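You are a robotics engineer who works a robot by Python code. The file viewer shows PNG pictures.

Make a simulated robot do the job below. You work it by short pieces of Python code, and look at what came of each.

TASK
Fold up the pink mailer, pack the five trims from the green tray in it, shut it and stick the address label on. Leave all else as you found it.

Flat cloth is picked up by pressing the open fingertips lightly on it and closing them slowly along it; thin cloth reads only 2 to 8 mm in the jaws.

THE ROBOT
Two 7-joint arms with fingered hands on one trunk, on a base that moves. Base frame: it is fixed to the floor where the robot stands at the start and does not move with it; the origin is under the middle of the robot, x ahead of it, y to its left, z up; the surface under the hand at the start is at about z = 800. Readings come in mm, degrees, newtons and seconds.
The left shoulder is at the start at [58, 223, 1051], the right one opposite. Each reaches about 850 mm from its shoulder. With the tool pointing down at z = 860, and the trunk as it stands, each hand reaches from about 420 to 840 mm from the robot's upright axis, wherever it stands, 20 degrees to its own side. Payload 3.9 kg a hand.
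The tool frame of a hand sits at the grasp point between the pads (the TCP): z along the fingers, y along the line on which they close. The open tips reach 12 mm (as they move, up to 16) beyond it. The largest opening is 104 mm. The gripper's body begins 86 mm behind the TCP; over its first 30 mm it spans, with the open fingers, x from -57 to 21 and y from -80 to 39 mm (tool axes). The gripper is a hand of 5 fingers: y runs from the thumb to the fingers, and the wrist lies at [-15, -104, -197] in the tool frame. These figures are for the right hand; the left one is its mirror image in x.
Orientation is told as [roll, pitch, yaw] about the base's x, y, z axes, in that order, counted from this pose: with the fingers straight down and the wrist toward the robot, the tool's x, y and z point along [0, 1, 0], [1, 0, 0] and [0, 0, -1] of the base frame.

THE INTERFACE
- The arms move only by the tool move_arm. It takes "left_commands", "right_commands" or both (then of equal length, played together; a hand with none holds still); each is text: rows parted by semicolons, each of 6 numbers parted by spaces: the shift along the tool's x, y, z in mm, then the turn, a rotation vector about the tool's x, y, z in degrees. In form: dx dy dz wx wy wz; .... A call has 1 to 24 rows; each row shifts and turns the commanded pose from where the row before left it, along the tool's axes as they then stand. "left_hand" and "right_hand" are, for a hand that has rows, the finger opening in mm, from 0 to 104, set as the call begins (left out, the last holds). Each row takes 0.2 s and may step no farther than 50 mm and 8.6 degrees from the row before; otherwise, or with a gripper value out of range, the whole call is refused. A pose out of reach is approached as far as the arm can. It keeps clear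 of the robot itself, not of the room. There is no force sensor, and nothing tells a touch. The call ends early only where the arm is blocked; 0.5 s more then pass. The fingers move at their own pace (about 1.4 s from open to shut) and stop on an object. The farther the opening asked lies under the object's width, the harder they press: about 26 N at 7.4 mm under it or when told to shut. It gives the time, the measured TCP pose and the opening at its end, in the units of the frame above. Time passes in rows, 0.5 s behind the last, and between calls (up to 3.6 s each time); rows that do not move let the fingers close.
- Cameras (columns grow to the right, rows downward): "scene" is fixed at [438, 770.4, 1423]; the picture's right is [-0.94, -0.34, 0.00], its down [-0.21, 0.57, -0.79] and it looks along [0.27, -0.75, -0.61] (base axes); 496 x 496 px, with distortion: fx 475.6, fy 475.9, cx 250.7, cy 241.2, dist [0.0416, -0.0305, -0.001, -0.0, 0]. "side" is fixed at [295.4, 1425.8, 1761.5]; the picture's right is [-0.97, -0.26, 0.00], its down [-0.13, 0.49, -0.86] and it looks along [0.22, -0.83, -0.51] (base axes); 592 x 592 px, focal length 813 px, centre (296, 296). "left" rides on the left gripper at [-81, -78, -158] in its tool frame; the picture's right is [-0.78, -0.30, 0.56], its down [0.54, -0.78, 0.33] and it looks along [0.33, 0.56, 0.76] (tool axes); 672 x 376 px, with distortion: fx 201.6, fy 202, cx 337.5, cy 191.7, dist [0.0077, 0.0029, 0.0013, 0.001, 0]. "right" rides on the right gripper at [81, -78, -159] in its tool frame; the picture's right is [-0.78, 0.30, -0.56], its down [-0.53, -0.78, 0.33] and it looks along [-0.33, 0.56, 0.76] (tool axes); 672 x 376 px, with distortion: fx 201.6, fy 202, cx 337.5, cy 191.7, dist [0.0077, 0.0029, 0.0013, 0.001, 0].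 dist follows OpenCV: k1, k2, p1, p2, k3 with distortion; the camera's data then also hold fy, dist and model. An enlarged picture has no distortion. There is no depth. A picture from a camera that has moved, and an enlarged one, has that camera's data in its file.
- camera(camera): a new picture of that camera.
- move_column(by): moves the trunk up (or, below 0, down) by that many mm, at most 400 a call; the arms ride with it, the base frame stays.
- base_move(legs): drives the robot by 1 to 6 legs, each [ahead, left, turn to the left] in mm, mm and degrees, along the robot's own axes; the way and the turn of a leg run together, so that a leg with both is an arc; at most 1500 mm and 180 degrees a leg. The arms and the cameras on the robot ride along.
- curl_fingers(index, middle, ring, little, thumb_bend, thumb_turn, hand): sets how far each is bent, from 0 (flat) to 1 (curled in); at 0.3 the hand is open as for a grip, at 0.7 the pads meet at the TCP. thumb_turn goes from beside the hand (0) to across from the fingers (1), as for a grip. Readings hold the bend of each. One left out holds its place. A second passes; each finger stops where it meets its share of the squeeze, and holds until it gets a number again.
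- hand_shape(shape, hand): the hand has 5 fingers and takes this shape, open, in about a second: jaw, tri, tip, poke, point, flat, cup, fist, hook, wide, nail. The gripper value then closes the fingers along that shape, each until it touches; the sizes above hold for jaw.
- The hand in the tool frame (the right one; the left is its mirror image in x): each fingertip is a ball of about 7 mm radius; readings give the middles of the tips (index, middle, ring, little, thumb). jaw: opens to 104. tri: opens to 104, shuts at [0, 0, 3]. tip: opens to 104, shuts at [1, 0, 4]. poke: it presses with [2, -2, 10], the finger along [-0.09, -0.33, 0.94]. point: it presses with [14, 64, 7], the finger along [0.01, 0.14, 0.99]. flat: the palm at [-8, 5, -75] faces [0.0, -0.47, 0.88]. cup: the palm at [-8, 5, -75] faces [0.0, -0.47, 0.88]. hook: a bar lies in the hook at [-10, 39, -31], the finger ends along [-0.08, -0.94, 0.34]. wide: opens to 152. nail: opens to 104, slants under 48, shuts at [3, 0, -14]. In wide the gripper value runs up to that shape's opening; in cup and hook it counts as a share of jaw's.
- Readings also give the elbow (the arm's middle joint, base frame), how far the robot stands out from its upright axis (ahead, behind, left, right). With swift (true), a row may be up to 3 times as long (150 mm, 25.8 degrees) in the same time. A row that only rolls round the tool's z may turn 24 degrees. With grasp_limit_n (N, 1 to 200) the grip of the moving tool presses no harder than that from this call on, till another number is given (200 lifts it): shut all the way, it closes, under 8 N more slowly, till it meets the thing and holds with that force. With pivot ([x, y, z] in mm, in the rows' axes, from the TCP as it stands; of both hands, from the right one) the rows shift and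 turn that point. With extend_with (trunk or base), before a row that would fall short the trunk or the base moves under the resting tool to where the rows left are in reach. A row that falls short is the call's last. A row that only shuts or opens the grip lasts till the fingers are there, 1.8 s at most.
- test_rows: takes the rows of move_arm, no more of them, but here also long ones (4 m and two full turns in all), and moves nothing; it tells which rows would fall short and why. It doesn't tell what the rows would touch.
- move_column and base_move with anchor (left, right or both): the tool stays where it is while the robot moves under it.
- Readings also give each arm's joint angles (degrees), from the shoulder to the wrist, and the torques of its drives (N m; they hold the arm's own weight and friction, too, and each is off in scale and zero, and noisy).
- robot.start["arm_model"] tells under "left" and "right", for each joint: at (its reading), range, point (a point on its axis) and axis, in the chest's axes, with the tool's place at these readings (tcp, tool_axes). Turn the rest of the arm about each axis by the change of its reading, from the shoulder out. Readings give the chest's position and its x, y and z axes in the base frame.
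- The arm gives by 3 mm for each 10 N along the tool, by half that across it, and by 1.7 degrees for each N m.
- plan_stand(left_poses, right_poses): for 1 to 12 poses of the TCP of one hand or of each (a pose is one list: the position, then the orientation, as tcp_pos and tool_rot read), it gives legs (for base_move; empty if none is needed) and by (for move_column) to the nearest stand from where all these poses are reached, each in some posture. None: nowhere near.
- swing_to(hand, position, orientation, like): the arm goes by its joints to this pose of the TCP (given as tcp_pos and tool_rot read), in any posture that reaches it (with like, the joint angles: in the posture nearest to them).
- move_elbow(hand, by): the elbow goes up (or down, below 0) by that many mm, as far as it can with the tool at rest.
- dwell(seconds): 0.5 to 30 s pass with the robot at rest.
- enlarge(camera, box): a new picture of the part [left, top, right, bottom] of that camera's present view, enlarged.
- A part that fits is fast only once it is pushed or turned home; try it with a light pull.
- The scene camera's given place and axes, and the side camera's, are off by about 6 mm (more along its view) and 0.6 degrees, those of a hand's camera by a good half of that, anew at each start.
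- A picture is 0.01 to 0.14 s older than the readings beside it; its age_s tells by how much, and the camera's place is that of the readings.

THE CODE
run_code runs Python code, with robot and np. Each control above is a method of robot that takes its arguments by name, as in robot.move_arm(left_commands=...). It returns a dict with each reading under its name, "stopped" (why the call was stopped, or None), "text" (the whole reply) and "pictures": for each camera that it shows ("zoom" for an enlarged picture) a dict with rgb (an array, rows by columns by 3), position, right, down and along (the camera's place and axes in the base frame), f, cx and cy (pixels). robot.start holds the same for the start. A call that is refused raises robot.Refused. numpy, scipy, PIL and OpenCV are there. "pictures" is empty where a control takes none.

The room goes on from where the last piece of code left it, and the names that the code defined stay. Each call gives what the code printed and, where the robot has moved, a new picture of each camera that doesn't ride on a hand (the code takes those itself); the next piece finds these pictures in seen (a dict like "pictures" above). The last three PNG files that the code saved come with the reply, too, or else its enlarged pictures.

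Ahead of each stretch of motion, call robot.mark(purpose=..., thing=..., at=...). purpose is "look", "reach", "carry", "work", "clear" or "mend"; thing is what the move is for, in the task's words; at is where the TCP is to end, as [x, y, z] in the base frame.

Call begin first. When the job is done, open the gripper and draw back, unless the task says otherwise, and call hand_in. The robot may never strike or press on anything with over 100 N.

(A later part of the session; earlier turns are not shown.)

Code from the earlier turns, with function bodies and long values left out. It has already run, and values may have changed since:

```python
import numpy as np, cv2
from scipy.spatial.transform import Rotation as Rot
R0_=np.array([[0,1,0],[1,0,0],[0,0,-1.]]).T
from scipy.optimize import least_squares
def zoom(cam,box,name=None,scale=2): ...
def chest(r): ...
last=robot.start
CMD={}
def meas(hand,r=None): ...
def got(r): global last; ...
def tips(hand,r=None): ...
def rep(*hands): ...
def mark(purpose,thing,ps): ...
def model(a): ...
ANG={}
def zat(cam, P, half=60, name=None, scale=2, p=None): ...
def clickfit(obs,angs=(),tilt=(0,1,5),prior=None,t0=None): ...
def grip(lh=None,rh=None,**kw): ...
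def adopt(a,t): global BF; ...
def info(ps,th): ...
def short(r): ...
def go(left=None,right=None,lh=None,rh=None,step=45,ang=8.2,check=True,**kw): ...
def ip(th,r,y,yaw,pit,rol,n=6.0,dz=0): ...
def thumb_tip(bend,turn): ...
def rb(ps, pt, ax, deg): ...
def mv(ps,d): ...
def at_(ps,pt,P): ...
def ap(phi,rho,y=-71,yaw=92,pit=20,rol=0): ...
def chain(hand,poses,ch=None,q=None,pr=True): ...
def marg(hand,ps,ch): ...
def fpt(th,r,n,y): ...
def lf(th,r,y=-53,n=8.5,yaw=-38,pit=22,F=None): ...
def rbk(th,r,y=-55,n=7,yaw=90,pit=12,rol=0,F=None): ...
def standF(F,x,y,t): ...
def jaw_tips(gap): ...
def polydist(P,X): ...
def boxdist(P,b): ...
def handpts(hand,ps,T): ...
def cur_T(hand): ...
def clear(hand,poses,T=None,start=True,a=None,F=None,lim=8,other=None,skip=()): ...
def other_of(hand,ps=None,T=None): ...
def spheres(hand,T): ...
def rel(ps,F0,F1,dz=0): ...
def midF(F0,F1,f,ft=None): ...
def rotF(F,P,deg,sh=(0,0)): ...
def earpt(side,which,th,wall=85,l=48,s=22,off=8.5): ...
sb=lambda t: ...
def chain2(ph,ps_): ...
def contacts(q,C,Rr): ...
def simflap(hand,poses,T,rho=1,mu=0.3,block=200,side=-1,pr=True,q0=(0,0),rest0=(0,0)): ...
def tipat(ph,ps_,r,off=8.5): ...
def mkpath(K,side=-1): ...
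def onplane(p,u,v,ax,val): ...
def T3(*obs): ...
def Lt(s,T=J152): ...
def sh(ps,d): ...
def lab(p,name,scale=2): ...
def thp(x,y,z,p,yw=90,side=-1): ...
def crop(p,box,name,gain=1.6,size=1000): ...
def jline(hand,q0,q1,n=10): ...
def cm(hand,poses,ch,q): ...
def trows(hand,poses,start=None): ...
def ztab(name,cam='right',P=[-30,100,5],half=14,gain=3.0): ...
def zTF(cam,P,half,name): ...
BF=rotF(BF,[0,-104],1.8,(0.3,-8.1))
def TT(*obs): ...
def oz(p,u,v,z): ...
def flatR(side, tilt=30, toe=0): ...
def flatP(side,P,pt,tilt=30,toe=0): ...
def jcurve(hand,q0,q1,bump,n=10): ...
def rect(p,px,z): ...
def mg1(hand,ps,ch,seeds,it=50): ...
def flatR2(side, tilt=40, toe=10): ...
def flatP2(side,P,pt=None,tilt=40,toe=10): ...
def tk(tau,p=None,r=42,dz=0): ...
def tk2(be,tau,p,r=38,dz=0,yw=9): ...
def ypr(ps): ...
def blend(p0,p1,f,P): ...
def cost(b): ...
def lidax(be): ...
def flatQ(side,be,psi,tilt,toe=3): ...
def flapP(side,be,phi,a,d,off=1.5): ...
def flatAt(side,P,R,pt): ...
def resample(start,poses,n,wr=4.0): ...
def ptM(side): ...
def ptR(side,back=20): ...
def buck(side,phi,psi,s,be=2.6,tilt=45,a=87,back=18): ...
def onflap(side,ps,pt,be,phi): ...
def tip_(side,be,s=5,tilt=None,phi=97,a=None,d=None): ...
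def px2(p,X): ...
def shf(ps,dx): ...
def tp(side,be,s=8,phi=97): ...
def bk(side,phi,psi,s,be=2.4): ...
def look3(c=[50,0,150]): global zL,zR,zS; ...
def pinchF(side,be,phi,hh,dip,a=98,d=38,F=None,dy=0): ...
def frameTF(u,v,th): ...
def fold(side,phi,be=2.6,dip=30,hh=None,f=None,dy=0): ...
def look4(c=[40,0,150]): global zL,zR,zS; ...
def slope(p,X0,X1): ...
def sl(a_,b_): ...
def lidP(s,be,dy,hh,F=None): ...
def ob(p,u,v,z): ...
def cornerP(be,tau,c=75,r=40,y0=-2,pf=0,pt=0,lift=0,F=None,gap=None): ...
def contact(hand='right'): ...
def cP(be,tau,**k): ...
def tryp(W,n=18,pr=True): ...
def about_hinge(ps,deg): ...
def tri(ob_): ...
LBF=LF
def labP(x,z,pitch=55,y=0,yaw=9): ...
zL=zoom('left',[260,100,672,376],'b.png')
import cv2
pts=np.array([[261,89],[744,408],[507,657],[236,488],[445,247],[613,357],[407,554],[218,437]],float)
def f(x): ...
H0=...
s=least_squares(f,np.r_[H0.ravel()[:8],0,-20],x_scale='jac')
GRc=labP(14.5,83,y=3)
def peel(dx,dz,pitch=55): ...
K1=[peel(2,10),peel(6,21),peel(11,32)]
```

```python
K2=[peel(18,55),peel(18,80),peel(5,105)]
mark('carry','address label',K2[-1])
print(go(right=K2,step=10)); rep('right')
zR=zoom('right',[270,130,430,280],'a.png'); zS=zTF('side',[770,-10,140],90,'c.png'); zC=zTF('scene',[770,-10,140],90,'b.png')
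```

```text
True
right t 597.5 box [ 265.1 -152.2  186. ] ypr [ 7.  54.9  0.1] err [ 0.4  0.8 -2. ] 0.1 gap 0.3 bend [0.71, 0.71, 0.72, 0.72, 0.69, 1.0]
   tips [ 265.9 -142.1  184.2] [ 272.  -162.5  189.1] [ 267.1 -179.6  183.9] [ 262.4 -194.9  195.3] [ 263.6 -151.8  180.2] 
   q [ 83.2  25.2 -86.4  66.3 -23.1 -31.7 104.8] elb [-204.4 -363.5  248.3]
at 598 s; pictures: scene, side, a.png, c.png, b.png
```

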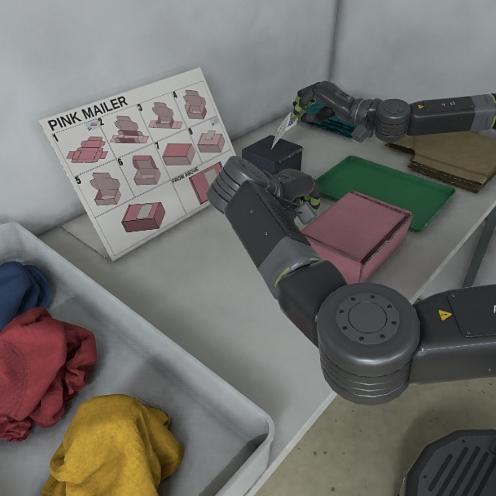

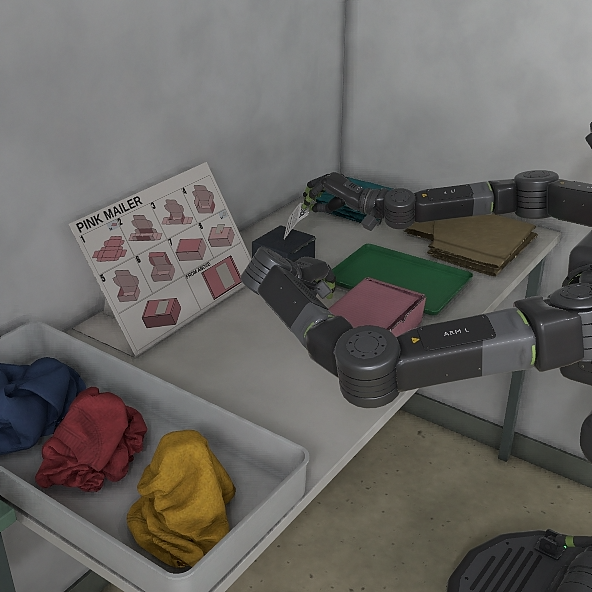

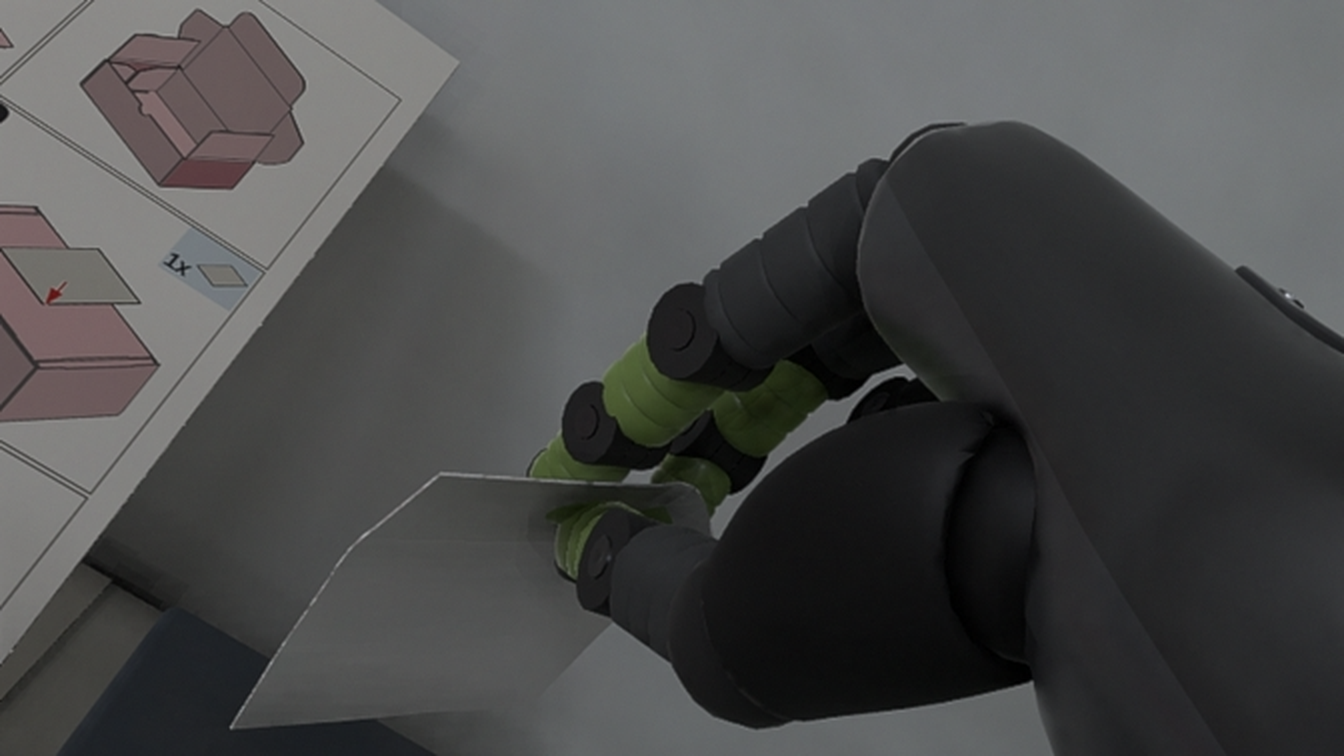

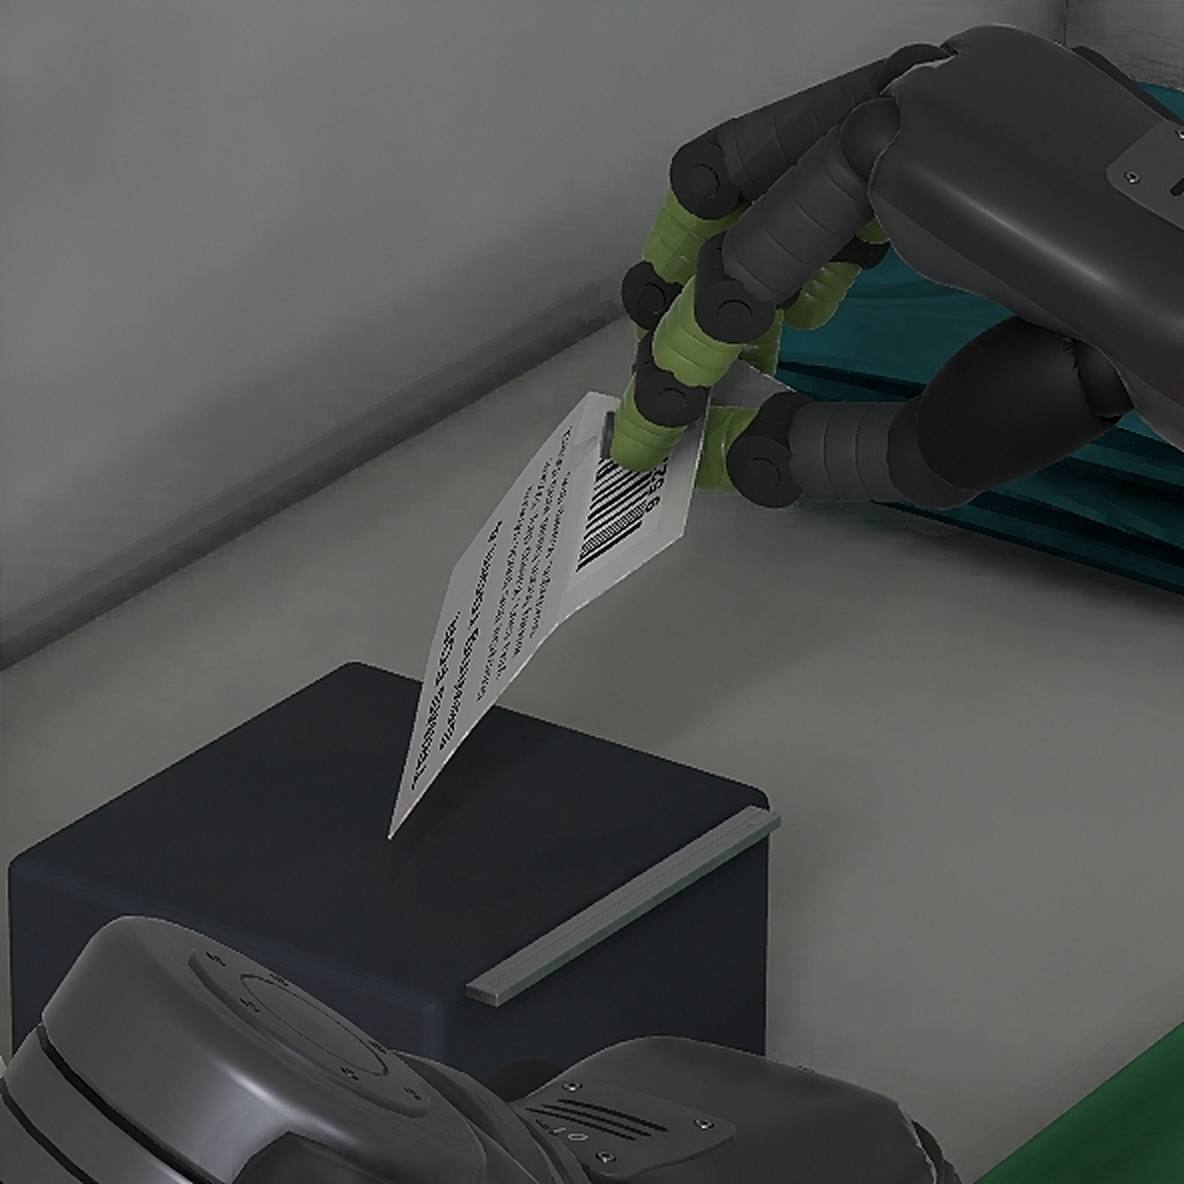

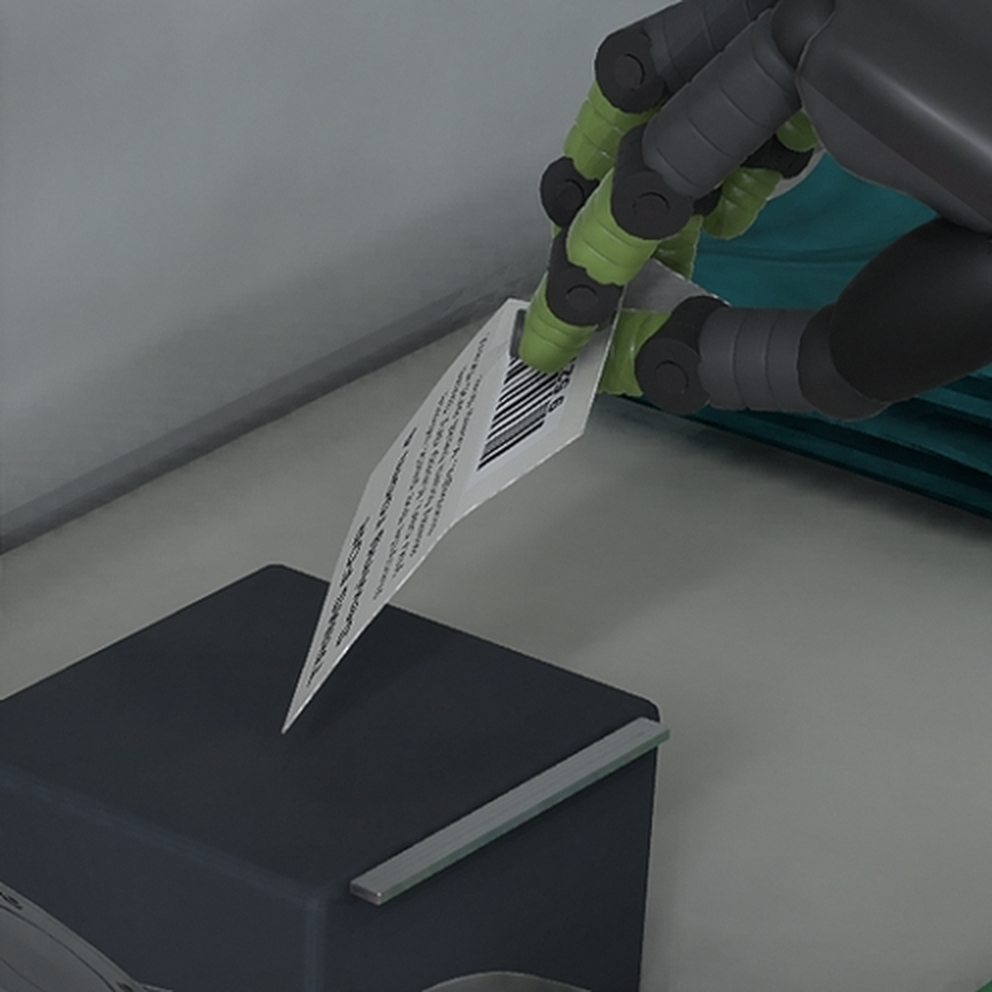

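```python
H1={'FL':[(zR,441,472),(zS,682,537),(zC,583,434)],'BL':[(zR,231,727),(zS,390,838),(zC,283,734)],'BR':[(zR,535,700),(zS,450,572),(zC,370,476)],'midL':[(zR,350,546),(zS,563,622),(zC,452,526)],'midR':[(zS,588,391),(zC,510,298)]}
zR2=zoom('right',[250,200,400,320],'a.png')
HP={}
for k,o in H1.items():
    X,r=tri(o); HP[k]=X; print(k,LBF.l(X).round(1),r.round(1))
print(np.linalg.norm(HP['BL']-HP['BR']),np.linalg.norm(HP['BL']-HP['FL']))
print(LBF.l(tips('right')).round(1),LBF.l(meas('right')[0]))
```

```text
FL [-10.7  37.2 178.4] [1.  0.7 0.5]
BL [60.7 35.  92.8] [0.4 0.8 0.6]
BR [ 90.8 -28.6 119.7] [0.4 0.4 0.6]
midL [ 16.1  39.9 153.5] [0.7 1.6 1.2]
midR [ 75.5 -54.9 154.5] [0. 0.]
75.3259649287358 111.4636592234172
[[ 20.4  14.  184.2]
 [ 27.1  -6.1 189.1]
 [ 22.8 -23.4 183.9]
 [ 18.6 -38.9 195.3]
 [ 18.4   4.2 180.2]] [ 19.9   3.8 186. ]
at 598 s; pictures: a.png
```

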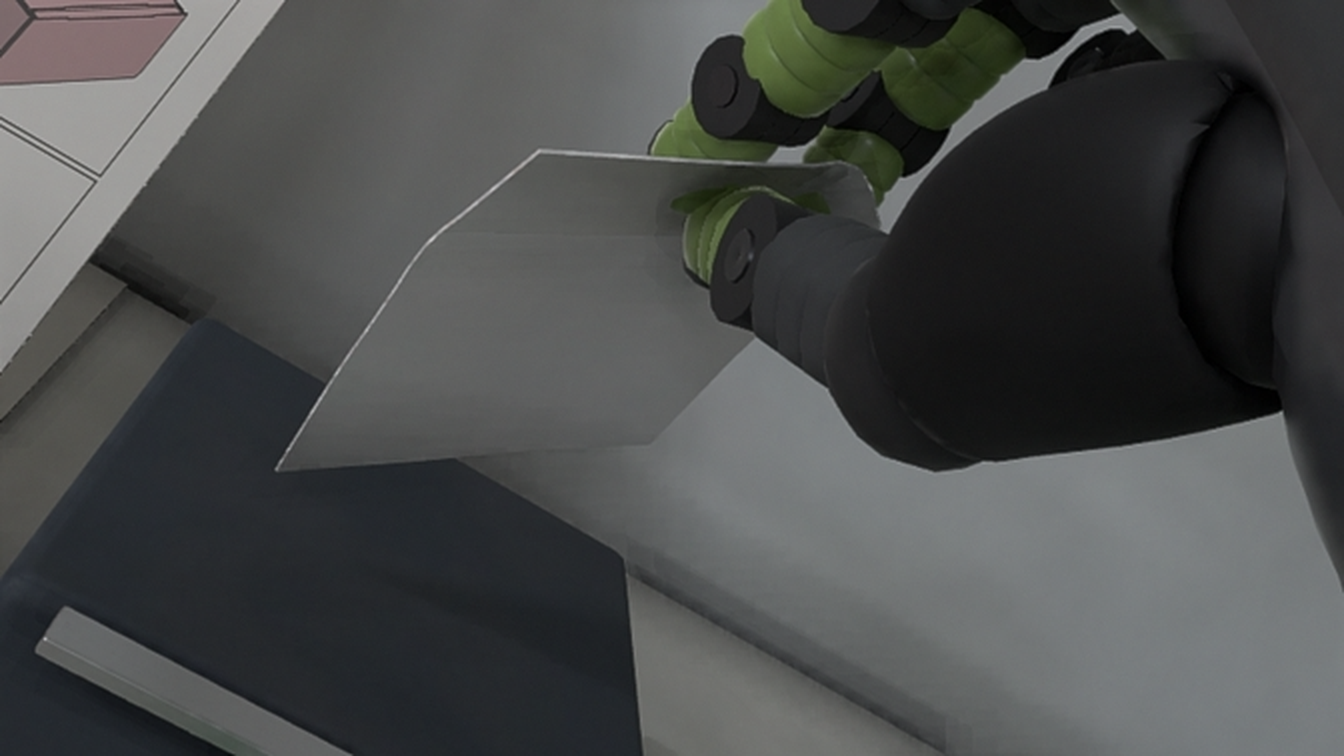

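```python
obs=[(zL,413,172,'B',1),(zL,436,397,'B',2),(zL,752,233,'F',5),(zL,586,52,'F',1),(zL,795,338,'oL',0),(zL,520,462,'oL',3),(zL,652,130,'F',3)]
a,t=clickfit(obs,angs=('F','B'),tilt=(0,1,5),t0=[0,0,0,0,0,0])
def labelInTool(HP,ps=None):
    p,R=ps or meas('right'); return {k:R.T@(X-p) for k,X in HP.items()}
LT=labelInTool(HP)
def layP(LT,s,far,yawc=0):
    # hand pose with the label's far edge centre at box point `far`, edge along y, label sloping s degrees
    b=LT['BL']-LT['BR']; b/=np.linalg.norm(b); a_=LT['BL']-LT['FL']; a_-=(a_@b)*b; a_/=np.linalg.norm(a_)
    Mt=np.c_[a_,b,np.cross(a_,b)]; r=np.radians(s); aw=np.array([np.cos(r),0,-np.sin(r)]); bw=np.array([0,1.,0]); Mw=BF.R@Rot.from_euler('z',yawc,degrees=True).as_matrix()@np.c_[aw,bw,np.cross(aw,bw)]
    R=Mw@Mt.T; return BF.w(far)-R@((LT['BL']+LT['BR'])/2),R
for s_ in (40,33,26):
    P_=layP(LT,s_,[61,-20,71.5]); e=Rot.from_matrix(BF.R.T@P_[1]@R0_.T).as_euler('ZYX',degrees=True)*[1,-1,1]
    print(s_,BF.l(P_[0]).round(),e.round()); low=(BF.w([-32,BF.l(P_[0])[1],97]),P_[1])
    clear('right',[P_,low],start=None,lim=25,other=other_of('left')); chain('right',[P_,low])
```

```text
pose [-2.4  0.7  0.   0.   0.   0.2] {'F': 85.6, 'B': 86.7} resid [1.5 0.5 0.2 0.4 0.8 1.4 0.5]
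40 [ -9. -26. 139.] [-52.  56.  46.]
  r 0 [ -9. -26. 139.] {}
  r 1 [-32. -26.  97.] {'lid': (6, 'ring'), 'F': (15, 'thumb'), 'T': (14, 'thumb')}
r tcp [ -9. -26. 139.] wrist [-229.    9.  124.] elb [-337. -257.   25.] [ 33.   7. -64. 109. -69. -82.  93.] e 0.0 mg 30
r tcp [-32. -26.  97.] wrist [-252.    9.   82.] elb [-400. -242.   -2.] [ 20.   5. -59. 107. -80. -74.  97.] e 0.0 mg 28
33 [-17. -26. 130.] [-61.  60.  57.]
  r 0 [-17. -26. 130.] {}
  r 1 [-32. -26.  97.] {'F': (10, 'thumb'), 'lid': (6, 'ring'), 'T': (11, 'thumb')}
r tcp [-17. -26. 130.] wrist [-234.    9.   88.] elb [-352. -261.   18.] [ 30.   8. -66. 105. -79. -80. 102.] e 0.0 mg 31
r tcp [-32. -26.  97.] wrist [-249.    9.   55.] elb [-399. -248.   -1.] [ 21.   6. -61. 103. -88. -74. 106.] e 0.0 mg 29
26 [-23. -26. 120.] [-73.  62.  70.]
  r 0 [-23. -26. 120.] {}
  r 1 [-32. -26.  97.] {'F': (5, 'thumb'), 'lid': (5, 'ring'), 'T': (7, 'thumb'), 'table': (19, 'wrist')}
r tcp [-23. -26. 120.] wrist [-233.    9.   52.] elb [-360. -264.   15.] [ 28.   9. -67. 100. -88. -80. 111.] e 0.0 mg 32
r tcp [-32. -26.  97.] wrist [-242.    9.   29.] elb [-392. -253.    1.] [ 22.   7. -63.  98. -95. -76. 115.] e 0.0 mg 30
at 598 s; pictures: none, as the robot has not moved
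```

```python
adopt(a,t); ANG['lid']=90.8+90-ANG['B']; HB=model(ANG)['B'][1].copy(); HB[1]=0; print(HB)
HV=layP(LT,35,[HB[0]-11,-20,71.5+25]); R0=CMD['right']
path=resample(R0,[blend(R0,HV,0.55,[100,-85,185]),HV],14)
for p in path[::3]+[HV]: print(BF.l(p[0]).round(),[BF.l(p[0]+p[1]@LT[k]).round().tolist() for k in ('BL','BR')])
clear('right',path[1::2],lim=30,other=other_of('left'))
r=trows('right',path)
if 'every row' in r['text']:
    mark('carry','address label',HV)
    print(go(right=path)); rep('right')
    zR=zoom('right',[250,150,430,330],'a.png'); zL=zoom('left',[300,60,560,260],'b.png'); zS=zat('side',[15,-20,115],90,'c.png')
```

```text
BF [500.9 -44.6 799. ] -19.0 TF [483.7 137.4   0. ]
[72.4  0.  69.4]
[ 246. -146.  188.] [[290.0, -115.0, 96.0], [316.0, -181.0, 122.0]]
[ 183. -120.  187.] [[235.0, -84.0, 101.0], [255.0, -154.0, 122.0]]
[121. -94. 185.] [[180.0, -55.0, 106.0], [194.0, -127.0, 121.0]]
[ 62. -65. 176.] [[128.0, -24.0, 104.0], [136.0, -98.0, 113.0]]
[  5. -36. 162.] [[78.0, 8.0, 98.0], [80.0, -68.0, 101.0]]
[-15. -26. 157.] [[61.0, 18.0, 96.0], [61.0, -58.0, 96.0]]
  r 0 [ 225. -137.  187.] {}
  r 1 [ 183. -120.  187.] {}
  r 2 [ 142. -103.  186.] {}
  r 3 [100. -85. 185.] {}
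  r 4 [ 62. -65. 176.] {}
  r 5 [ 24. -45. 167.] {}
  r 6 [-15. -26. 157.] {}
every row is in reach
right fingertips at the last pose, as now bent (base frame): [[487.0, -57.0, 958.0], [478.0, -77.0, 955.0], [467.0, -84.0, 942.0], [451.0, -95.0, 944.0], [481.0, -61.0, 950.0]]
True
right t 600.9 box [-13.  -23.1 156. ] ypr [-58.9  58.6  53.9] err [ 1.5  2.5 -1.2] 0.3 gap 0.0 bend [0.71, 0.71, 0.72, 0.72, 0.71, 1.0]
   tips [ -9.5 -17.3 158.3] [-10.8 -34.7 153.2] [-18.9 -45.7 142.4] [-29.8 -62.  143.7] [-12.2 -19.8 150.1] 
   q [  53.3   12.5  -85.8  109.1  -58.8 -102.7  104.6] elb [-256. -291.   96.]
at 601 s; pictures: scene, side, a.png, b.png, c.png
```

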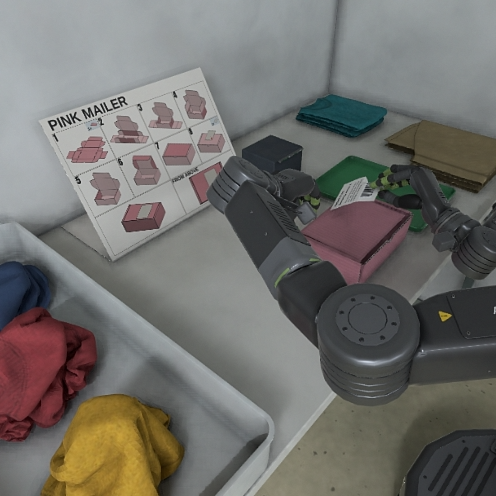

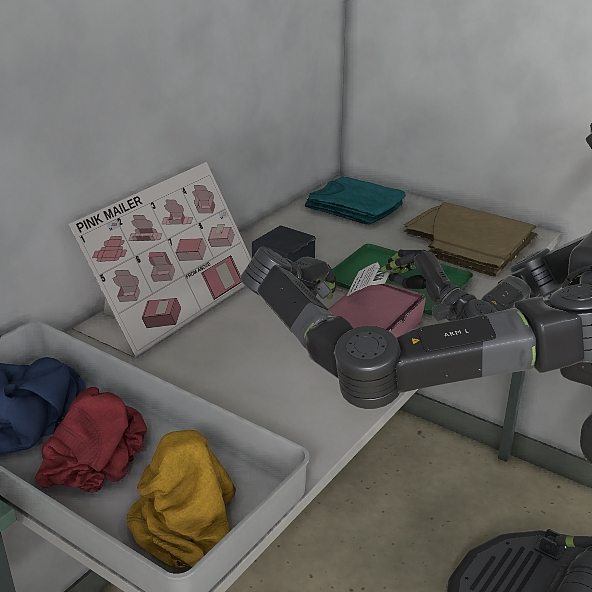

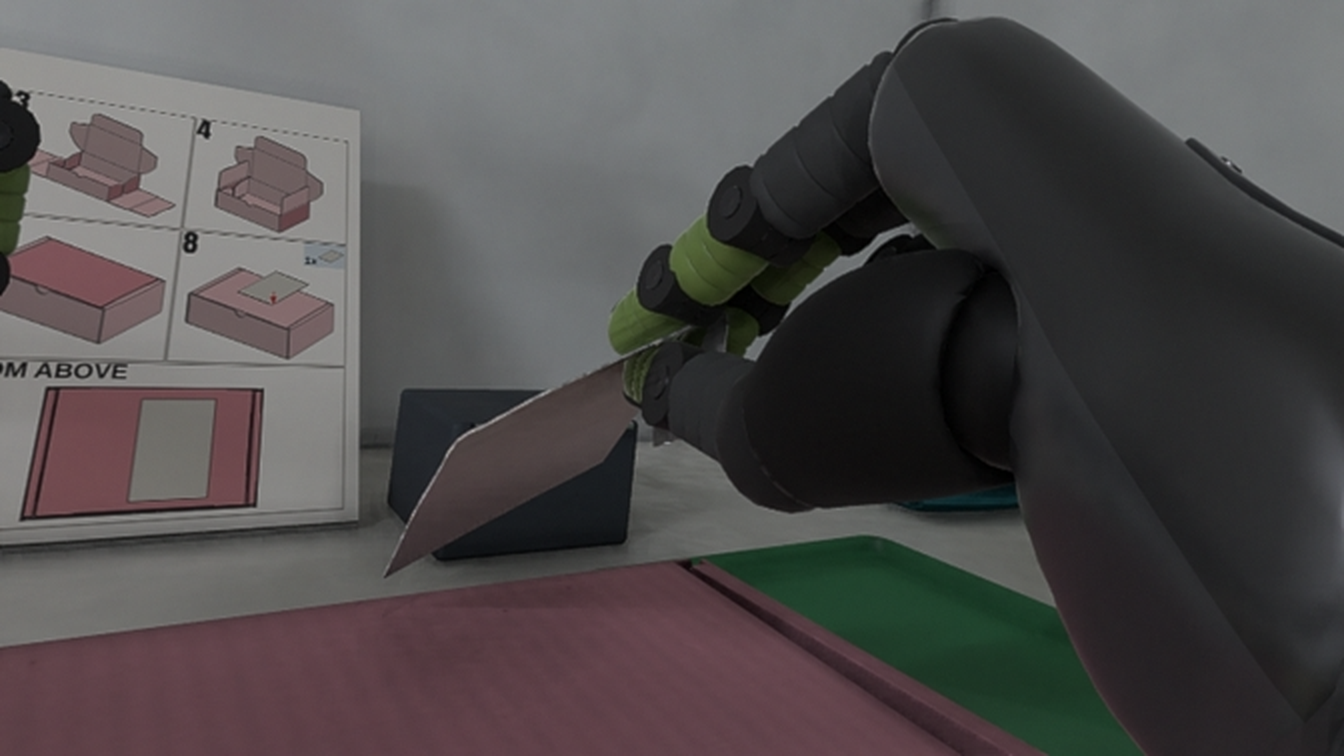

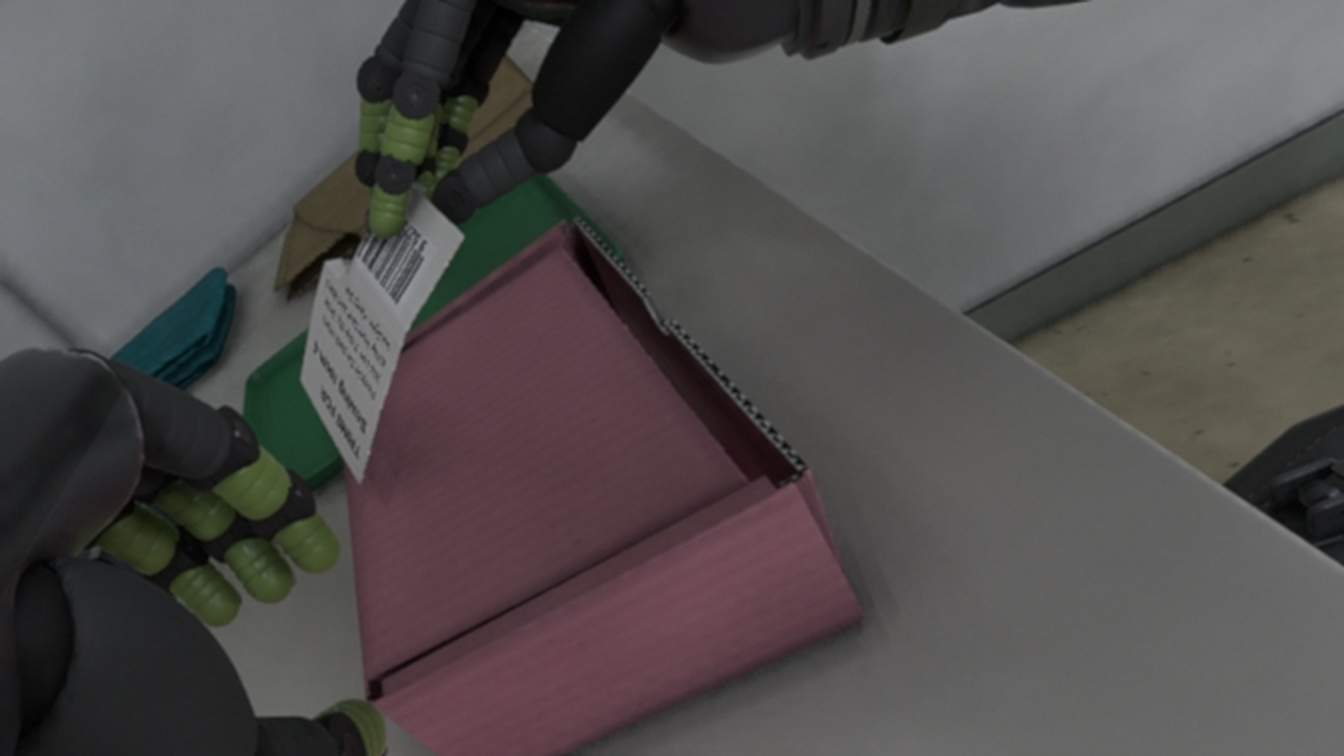

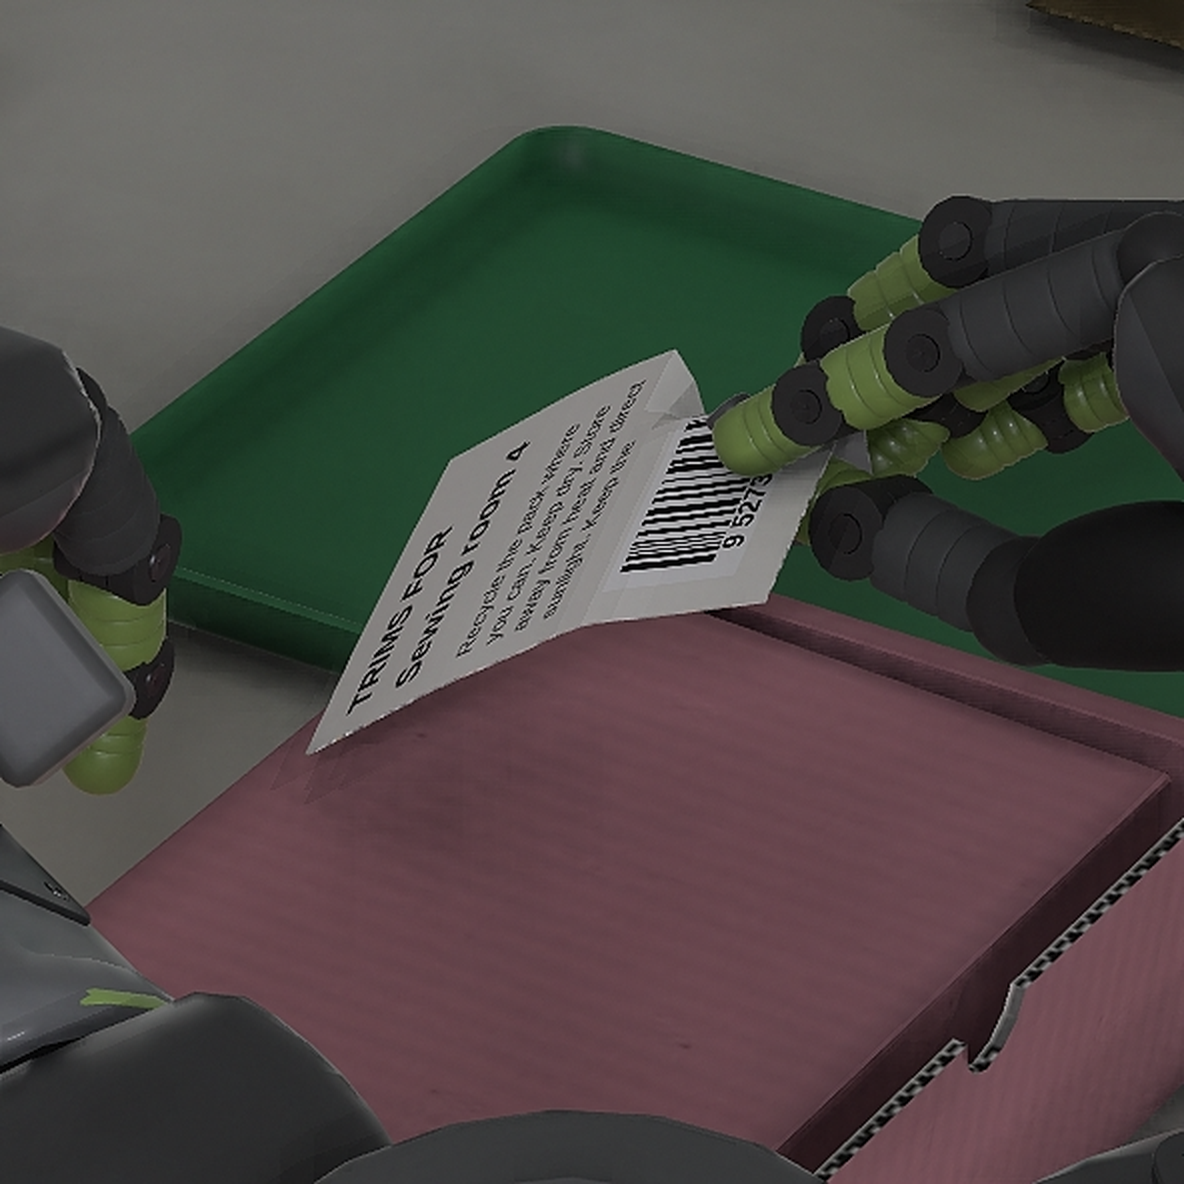

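```python
zC=zat('scene',[15,-20,115],90,'b.png')
H2={'FL':[(zR,466,433),(zS,767,603),(zL,464,238)],'BL':[(zR,384,577),(zS,307,753),(zL,360,481)],'BR':[(zR,604,461),(zS,449,461),(zL,301,378)],'midL':[(zS,582,627),(zL,408,331)],'midR':[(zS,675,349),(zL,328,261)]}
HP={}
for k,o in H2.items():
    X,r=tri(o); HP[k]=X; print(k,BF.l(X).round(1),r.round(1))
print(np.linalg.norm(HP['BL']-HP['BR']),np.linalg.norm(HP['BL']-HP['FL']))
for k,o in {'lid1':[(zS,1166,777),(zL,560,246)],'notch':[(zS,978,1069),(zL,665,333)]}.items():
    X,r=tri(o); print(k,BF.l(X).round(1),r.round(1))
LT2=labelInTool(HP); print({k:(LT2[k].round(),LT[k].round()) for k in LT})
print(last['right_fingertips'])
```

```text
FL [-33.8  21.8 144.6] [8.  6.  3.8]
BL [59.4  5.2 81.5] [0.2 0.9 0.7]
BR [ 72.  -66.8 104.8] [0.3 0.6 0.4]
midL [  3.6   8.2 126.6] [0.1 0.1]
midR [ 24.5 -62.8 143.7] [0.2 0.2]
76.67054683783418 113.74826361358842
lid1 [-61.  -99.4  65.2] [0.2 0.2]
notch [-72.1  -3.3  56.2] [0.4 0.4]
{'FL': (array([ 32., -35., -17.]), array([ 38., -21., -16.])), 'BL': (array([  5., -57.,  91.]), array([ 24., -50.,  91.])), 'BR': (array([-48.,  -1.,  97.]), array([-43., -17.,  91.])), 'midL': (array([ 18., -35.,  24.]), array([ 36., -25.,  20.])), 'midR': (array([-35.,  17.,  40.]), array([-67.,   1.,  56.]))}
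[[6.7, 0.3, 2.5], [-11.2, 3.4, 3.1], [-26.8, -3.1, -1.2], [-42.5, 2.3, -11.7], [0.6, -6.3, 2.5]]
at 601 s; pictures: b.png
```

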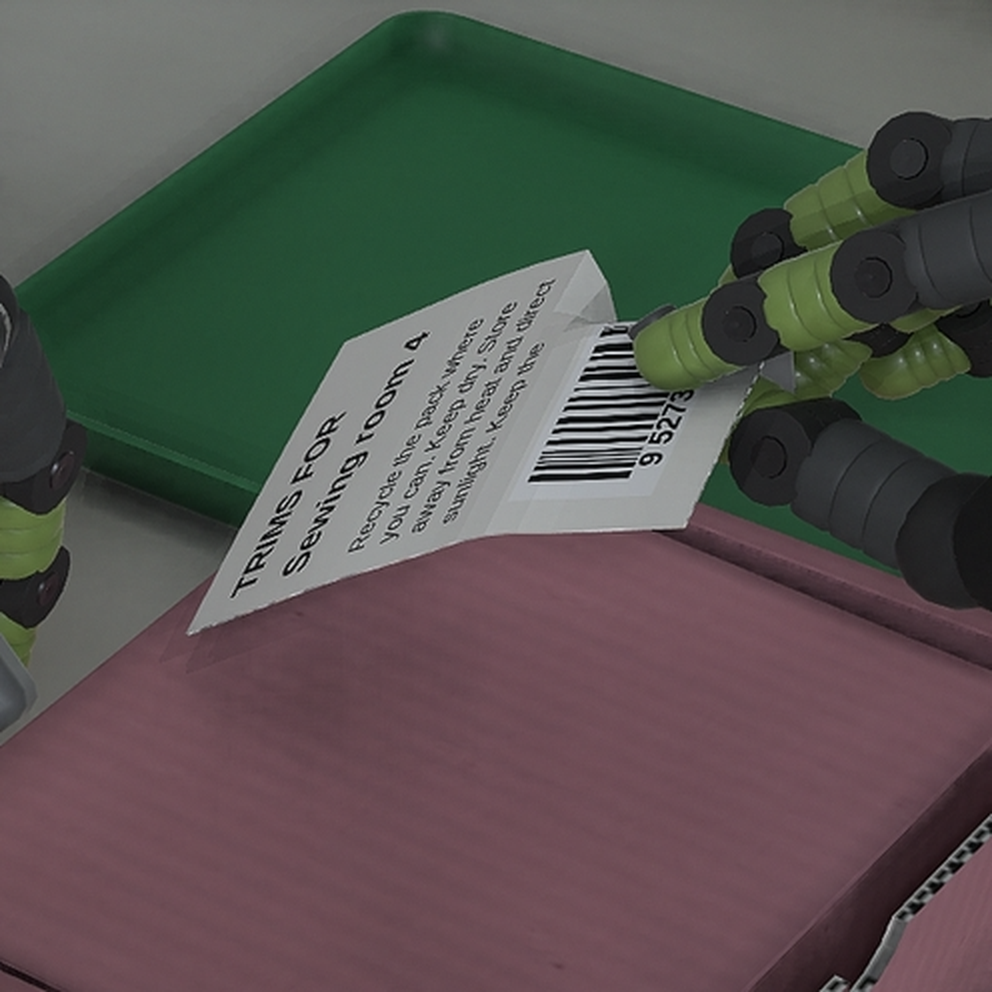

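```python
U1=sh(CMD['right'],[0,4,12])
mark('carry','address label',U1)
print(go(right=[U1],step=4,grasp_limit_n=5)); rep('right'); print(last['right_fingertips'])
zR=zoom('right',[250,150,430,330],'a.png'); zL=zoom('left',[300,60,560,260],'b.png'); zS=zat('side',[15,-20,115],90,'c.png')
```

```text
True
right t 602.0 box [-13.5 -20.7 168.3] ypr [-58.8  58.5  53.8] err [ 1.   0.9 -0.9] 0.3 gap 0.0 bend [0.71, 0.71, 0.72, 0.72, 0.7, 1.0]
   tips [ -9.6 -15.4 169.7] [-11.3 -32.3 165.5] [-17.9 -44.1 155.9] [-30.3 -59.6 156. ] [-13.3 -18.2 159.4] 
   q [  51.2   11.4  -82.   109.9  -60.4 -100.2  101.1] elb [-258.1 -285.1   87.3]
[[5.9, -0.1, 3.2], [-11.2, 3.4, 3.1], [-26.8, -1.3, -0.1], [-42.5, 2.3, -11.7], [-1.5, -8.7, 2.9]]
at 602 s; pictures: scene, side, a.png, b.png, c.png
```

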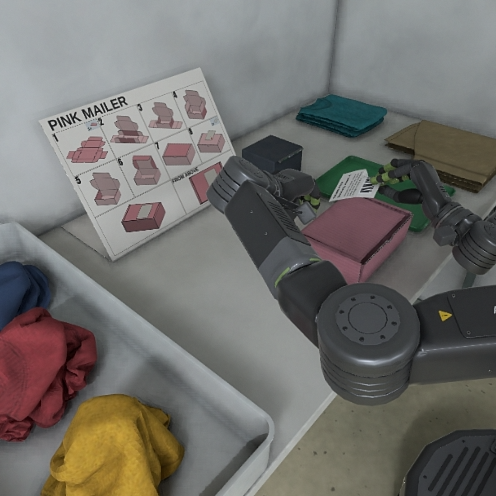

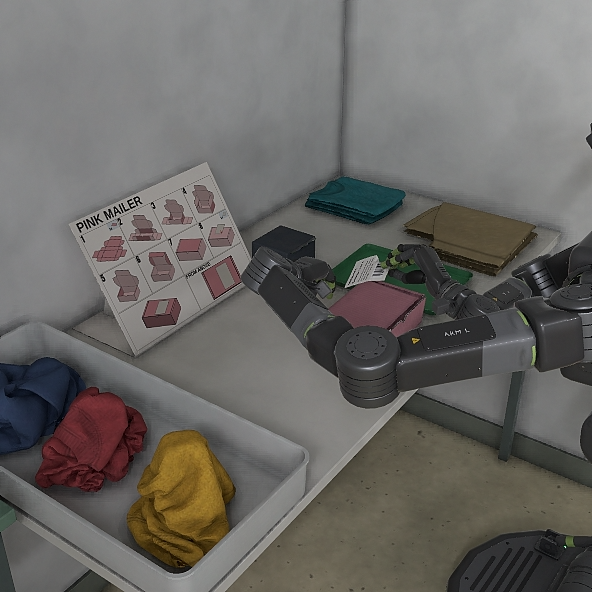

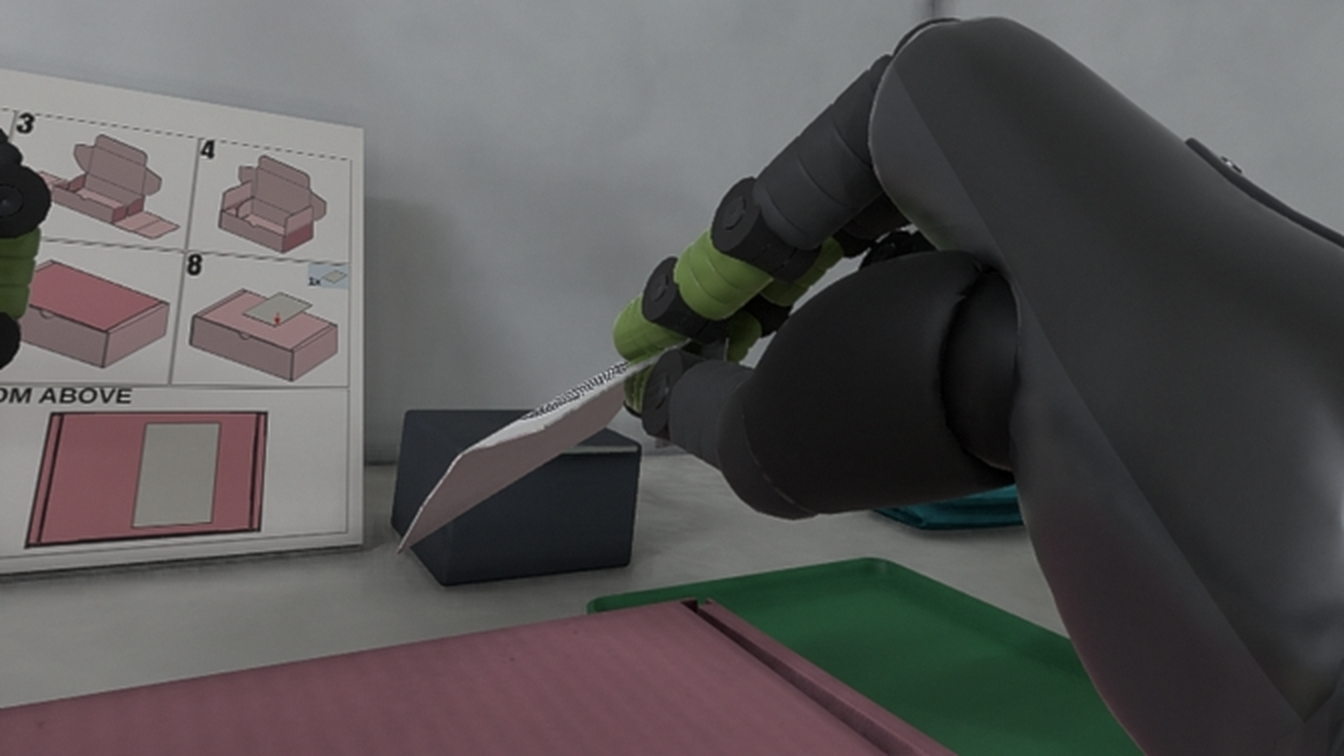

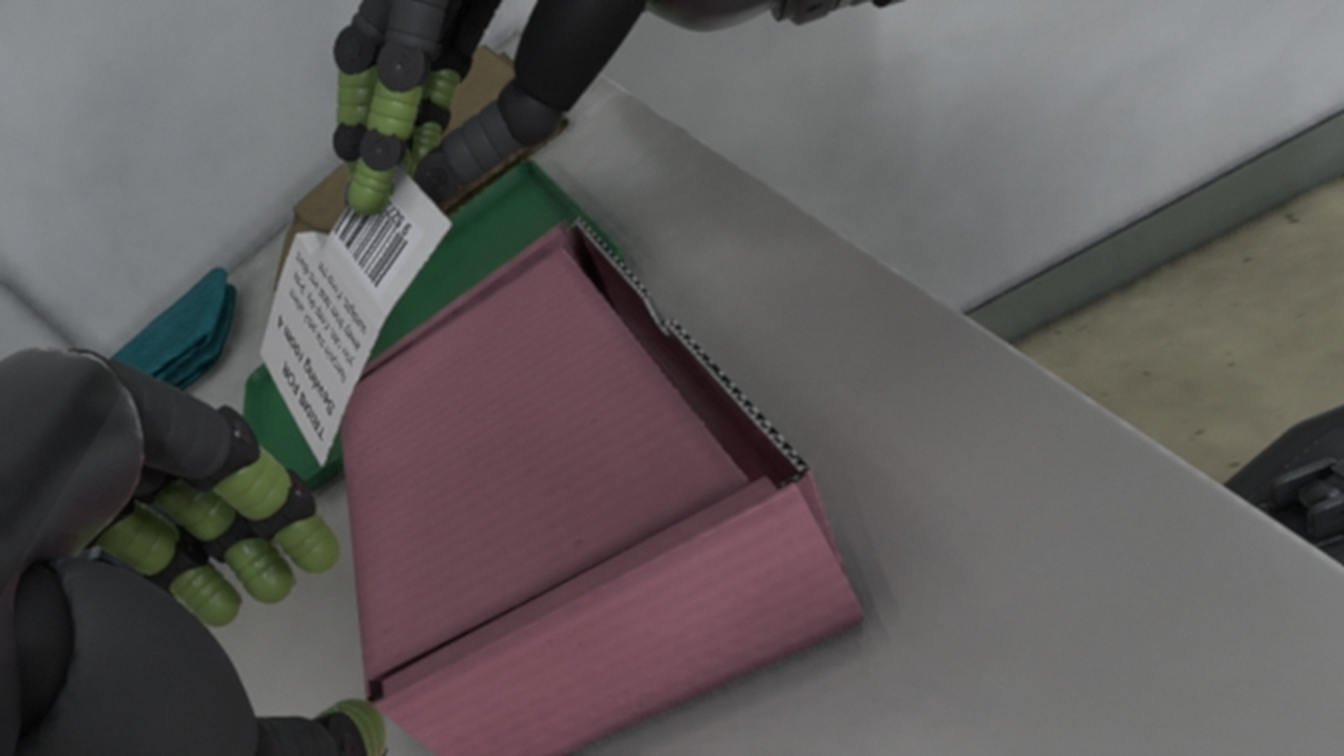

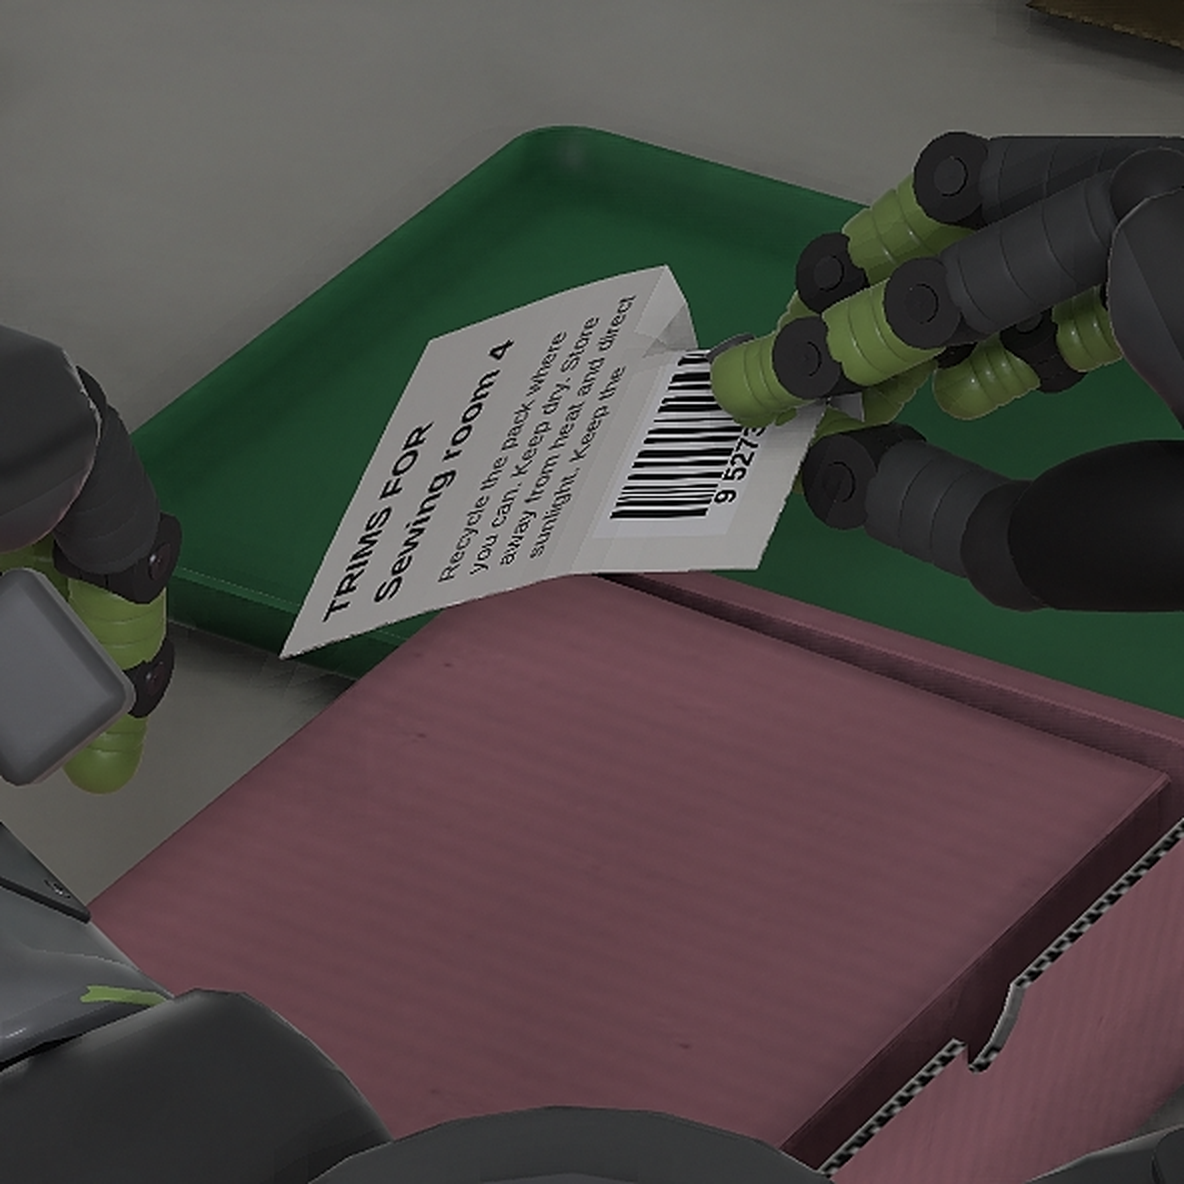

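```python
r=got(robot.curl_fingers(ring=0.55,little=0.52,hand='right')); print(r['stopped']); rep('right'); print(last['right_fingertips'])
zR=zoom('right',[250,150,430,330],'a.png'); zL=zoom('left',[300,60,560,260],'b.png'); zS=zat('side',[15,-20,115],90,'c.png')
```

```text
None
right t 603.0 box [-13.5 -20.7 168.1] ypr [-58.8  58.6  54. ] err [ 1.   0.9 -1.1] 0.2 gap 0.0 bend [0.71, 0.71, 0.71, 0.71, 0.7, 1.0]
   tips [ -8.6 -16.7 171.2] [-10.5 -32.4 166.2] [-16.3 -46.8 160.1] [-29.8 -59.6 156.9] [-13.3 -18.2 159.2] 
   q [  51.2   11.4  -82.   109.9  -60.4 -100.2  101.1] elb [-258.1 -285.1   87.3]
[[5.6, 2.2, 3.6], [-10.8, 4.4, 3.5], [-27.1, 4.0, 0.0], [-41.9, 3.4, -11.7], [-1.5, -8.7, 2.9]]
at 603 s; pictures: scene, side, a.png, b.png, c.png
```

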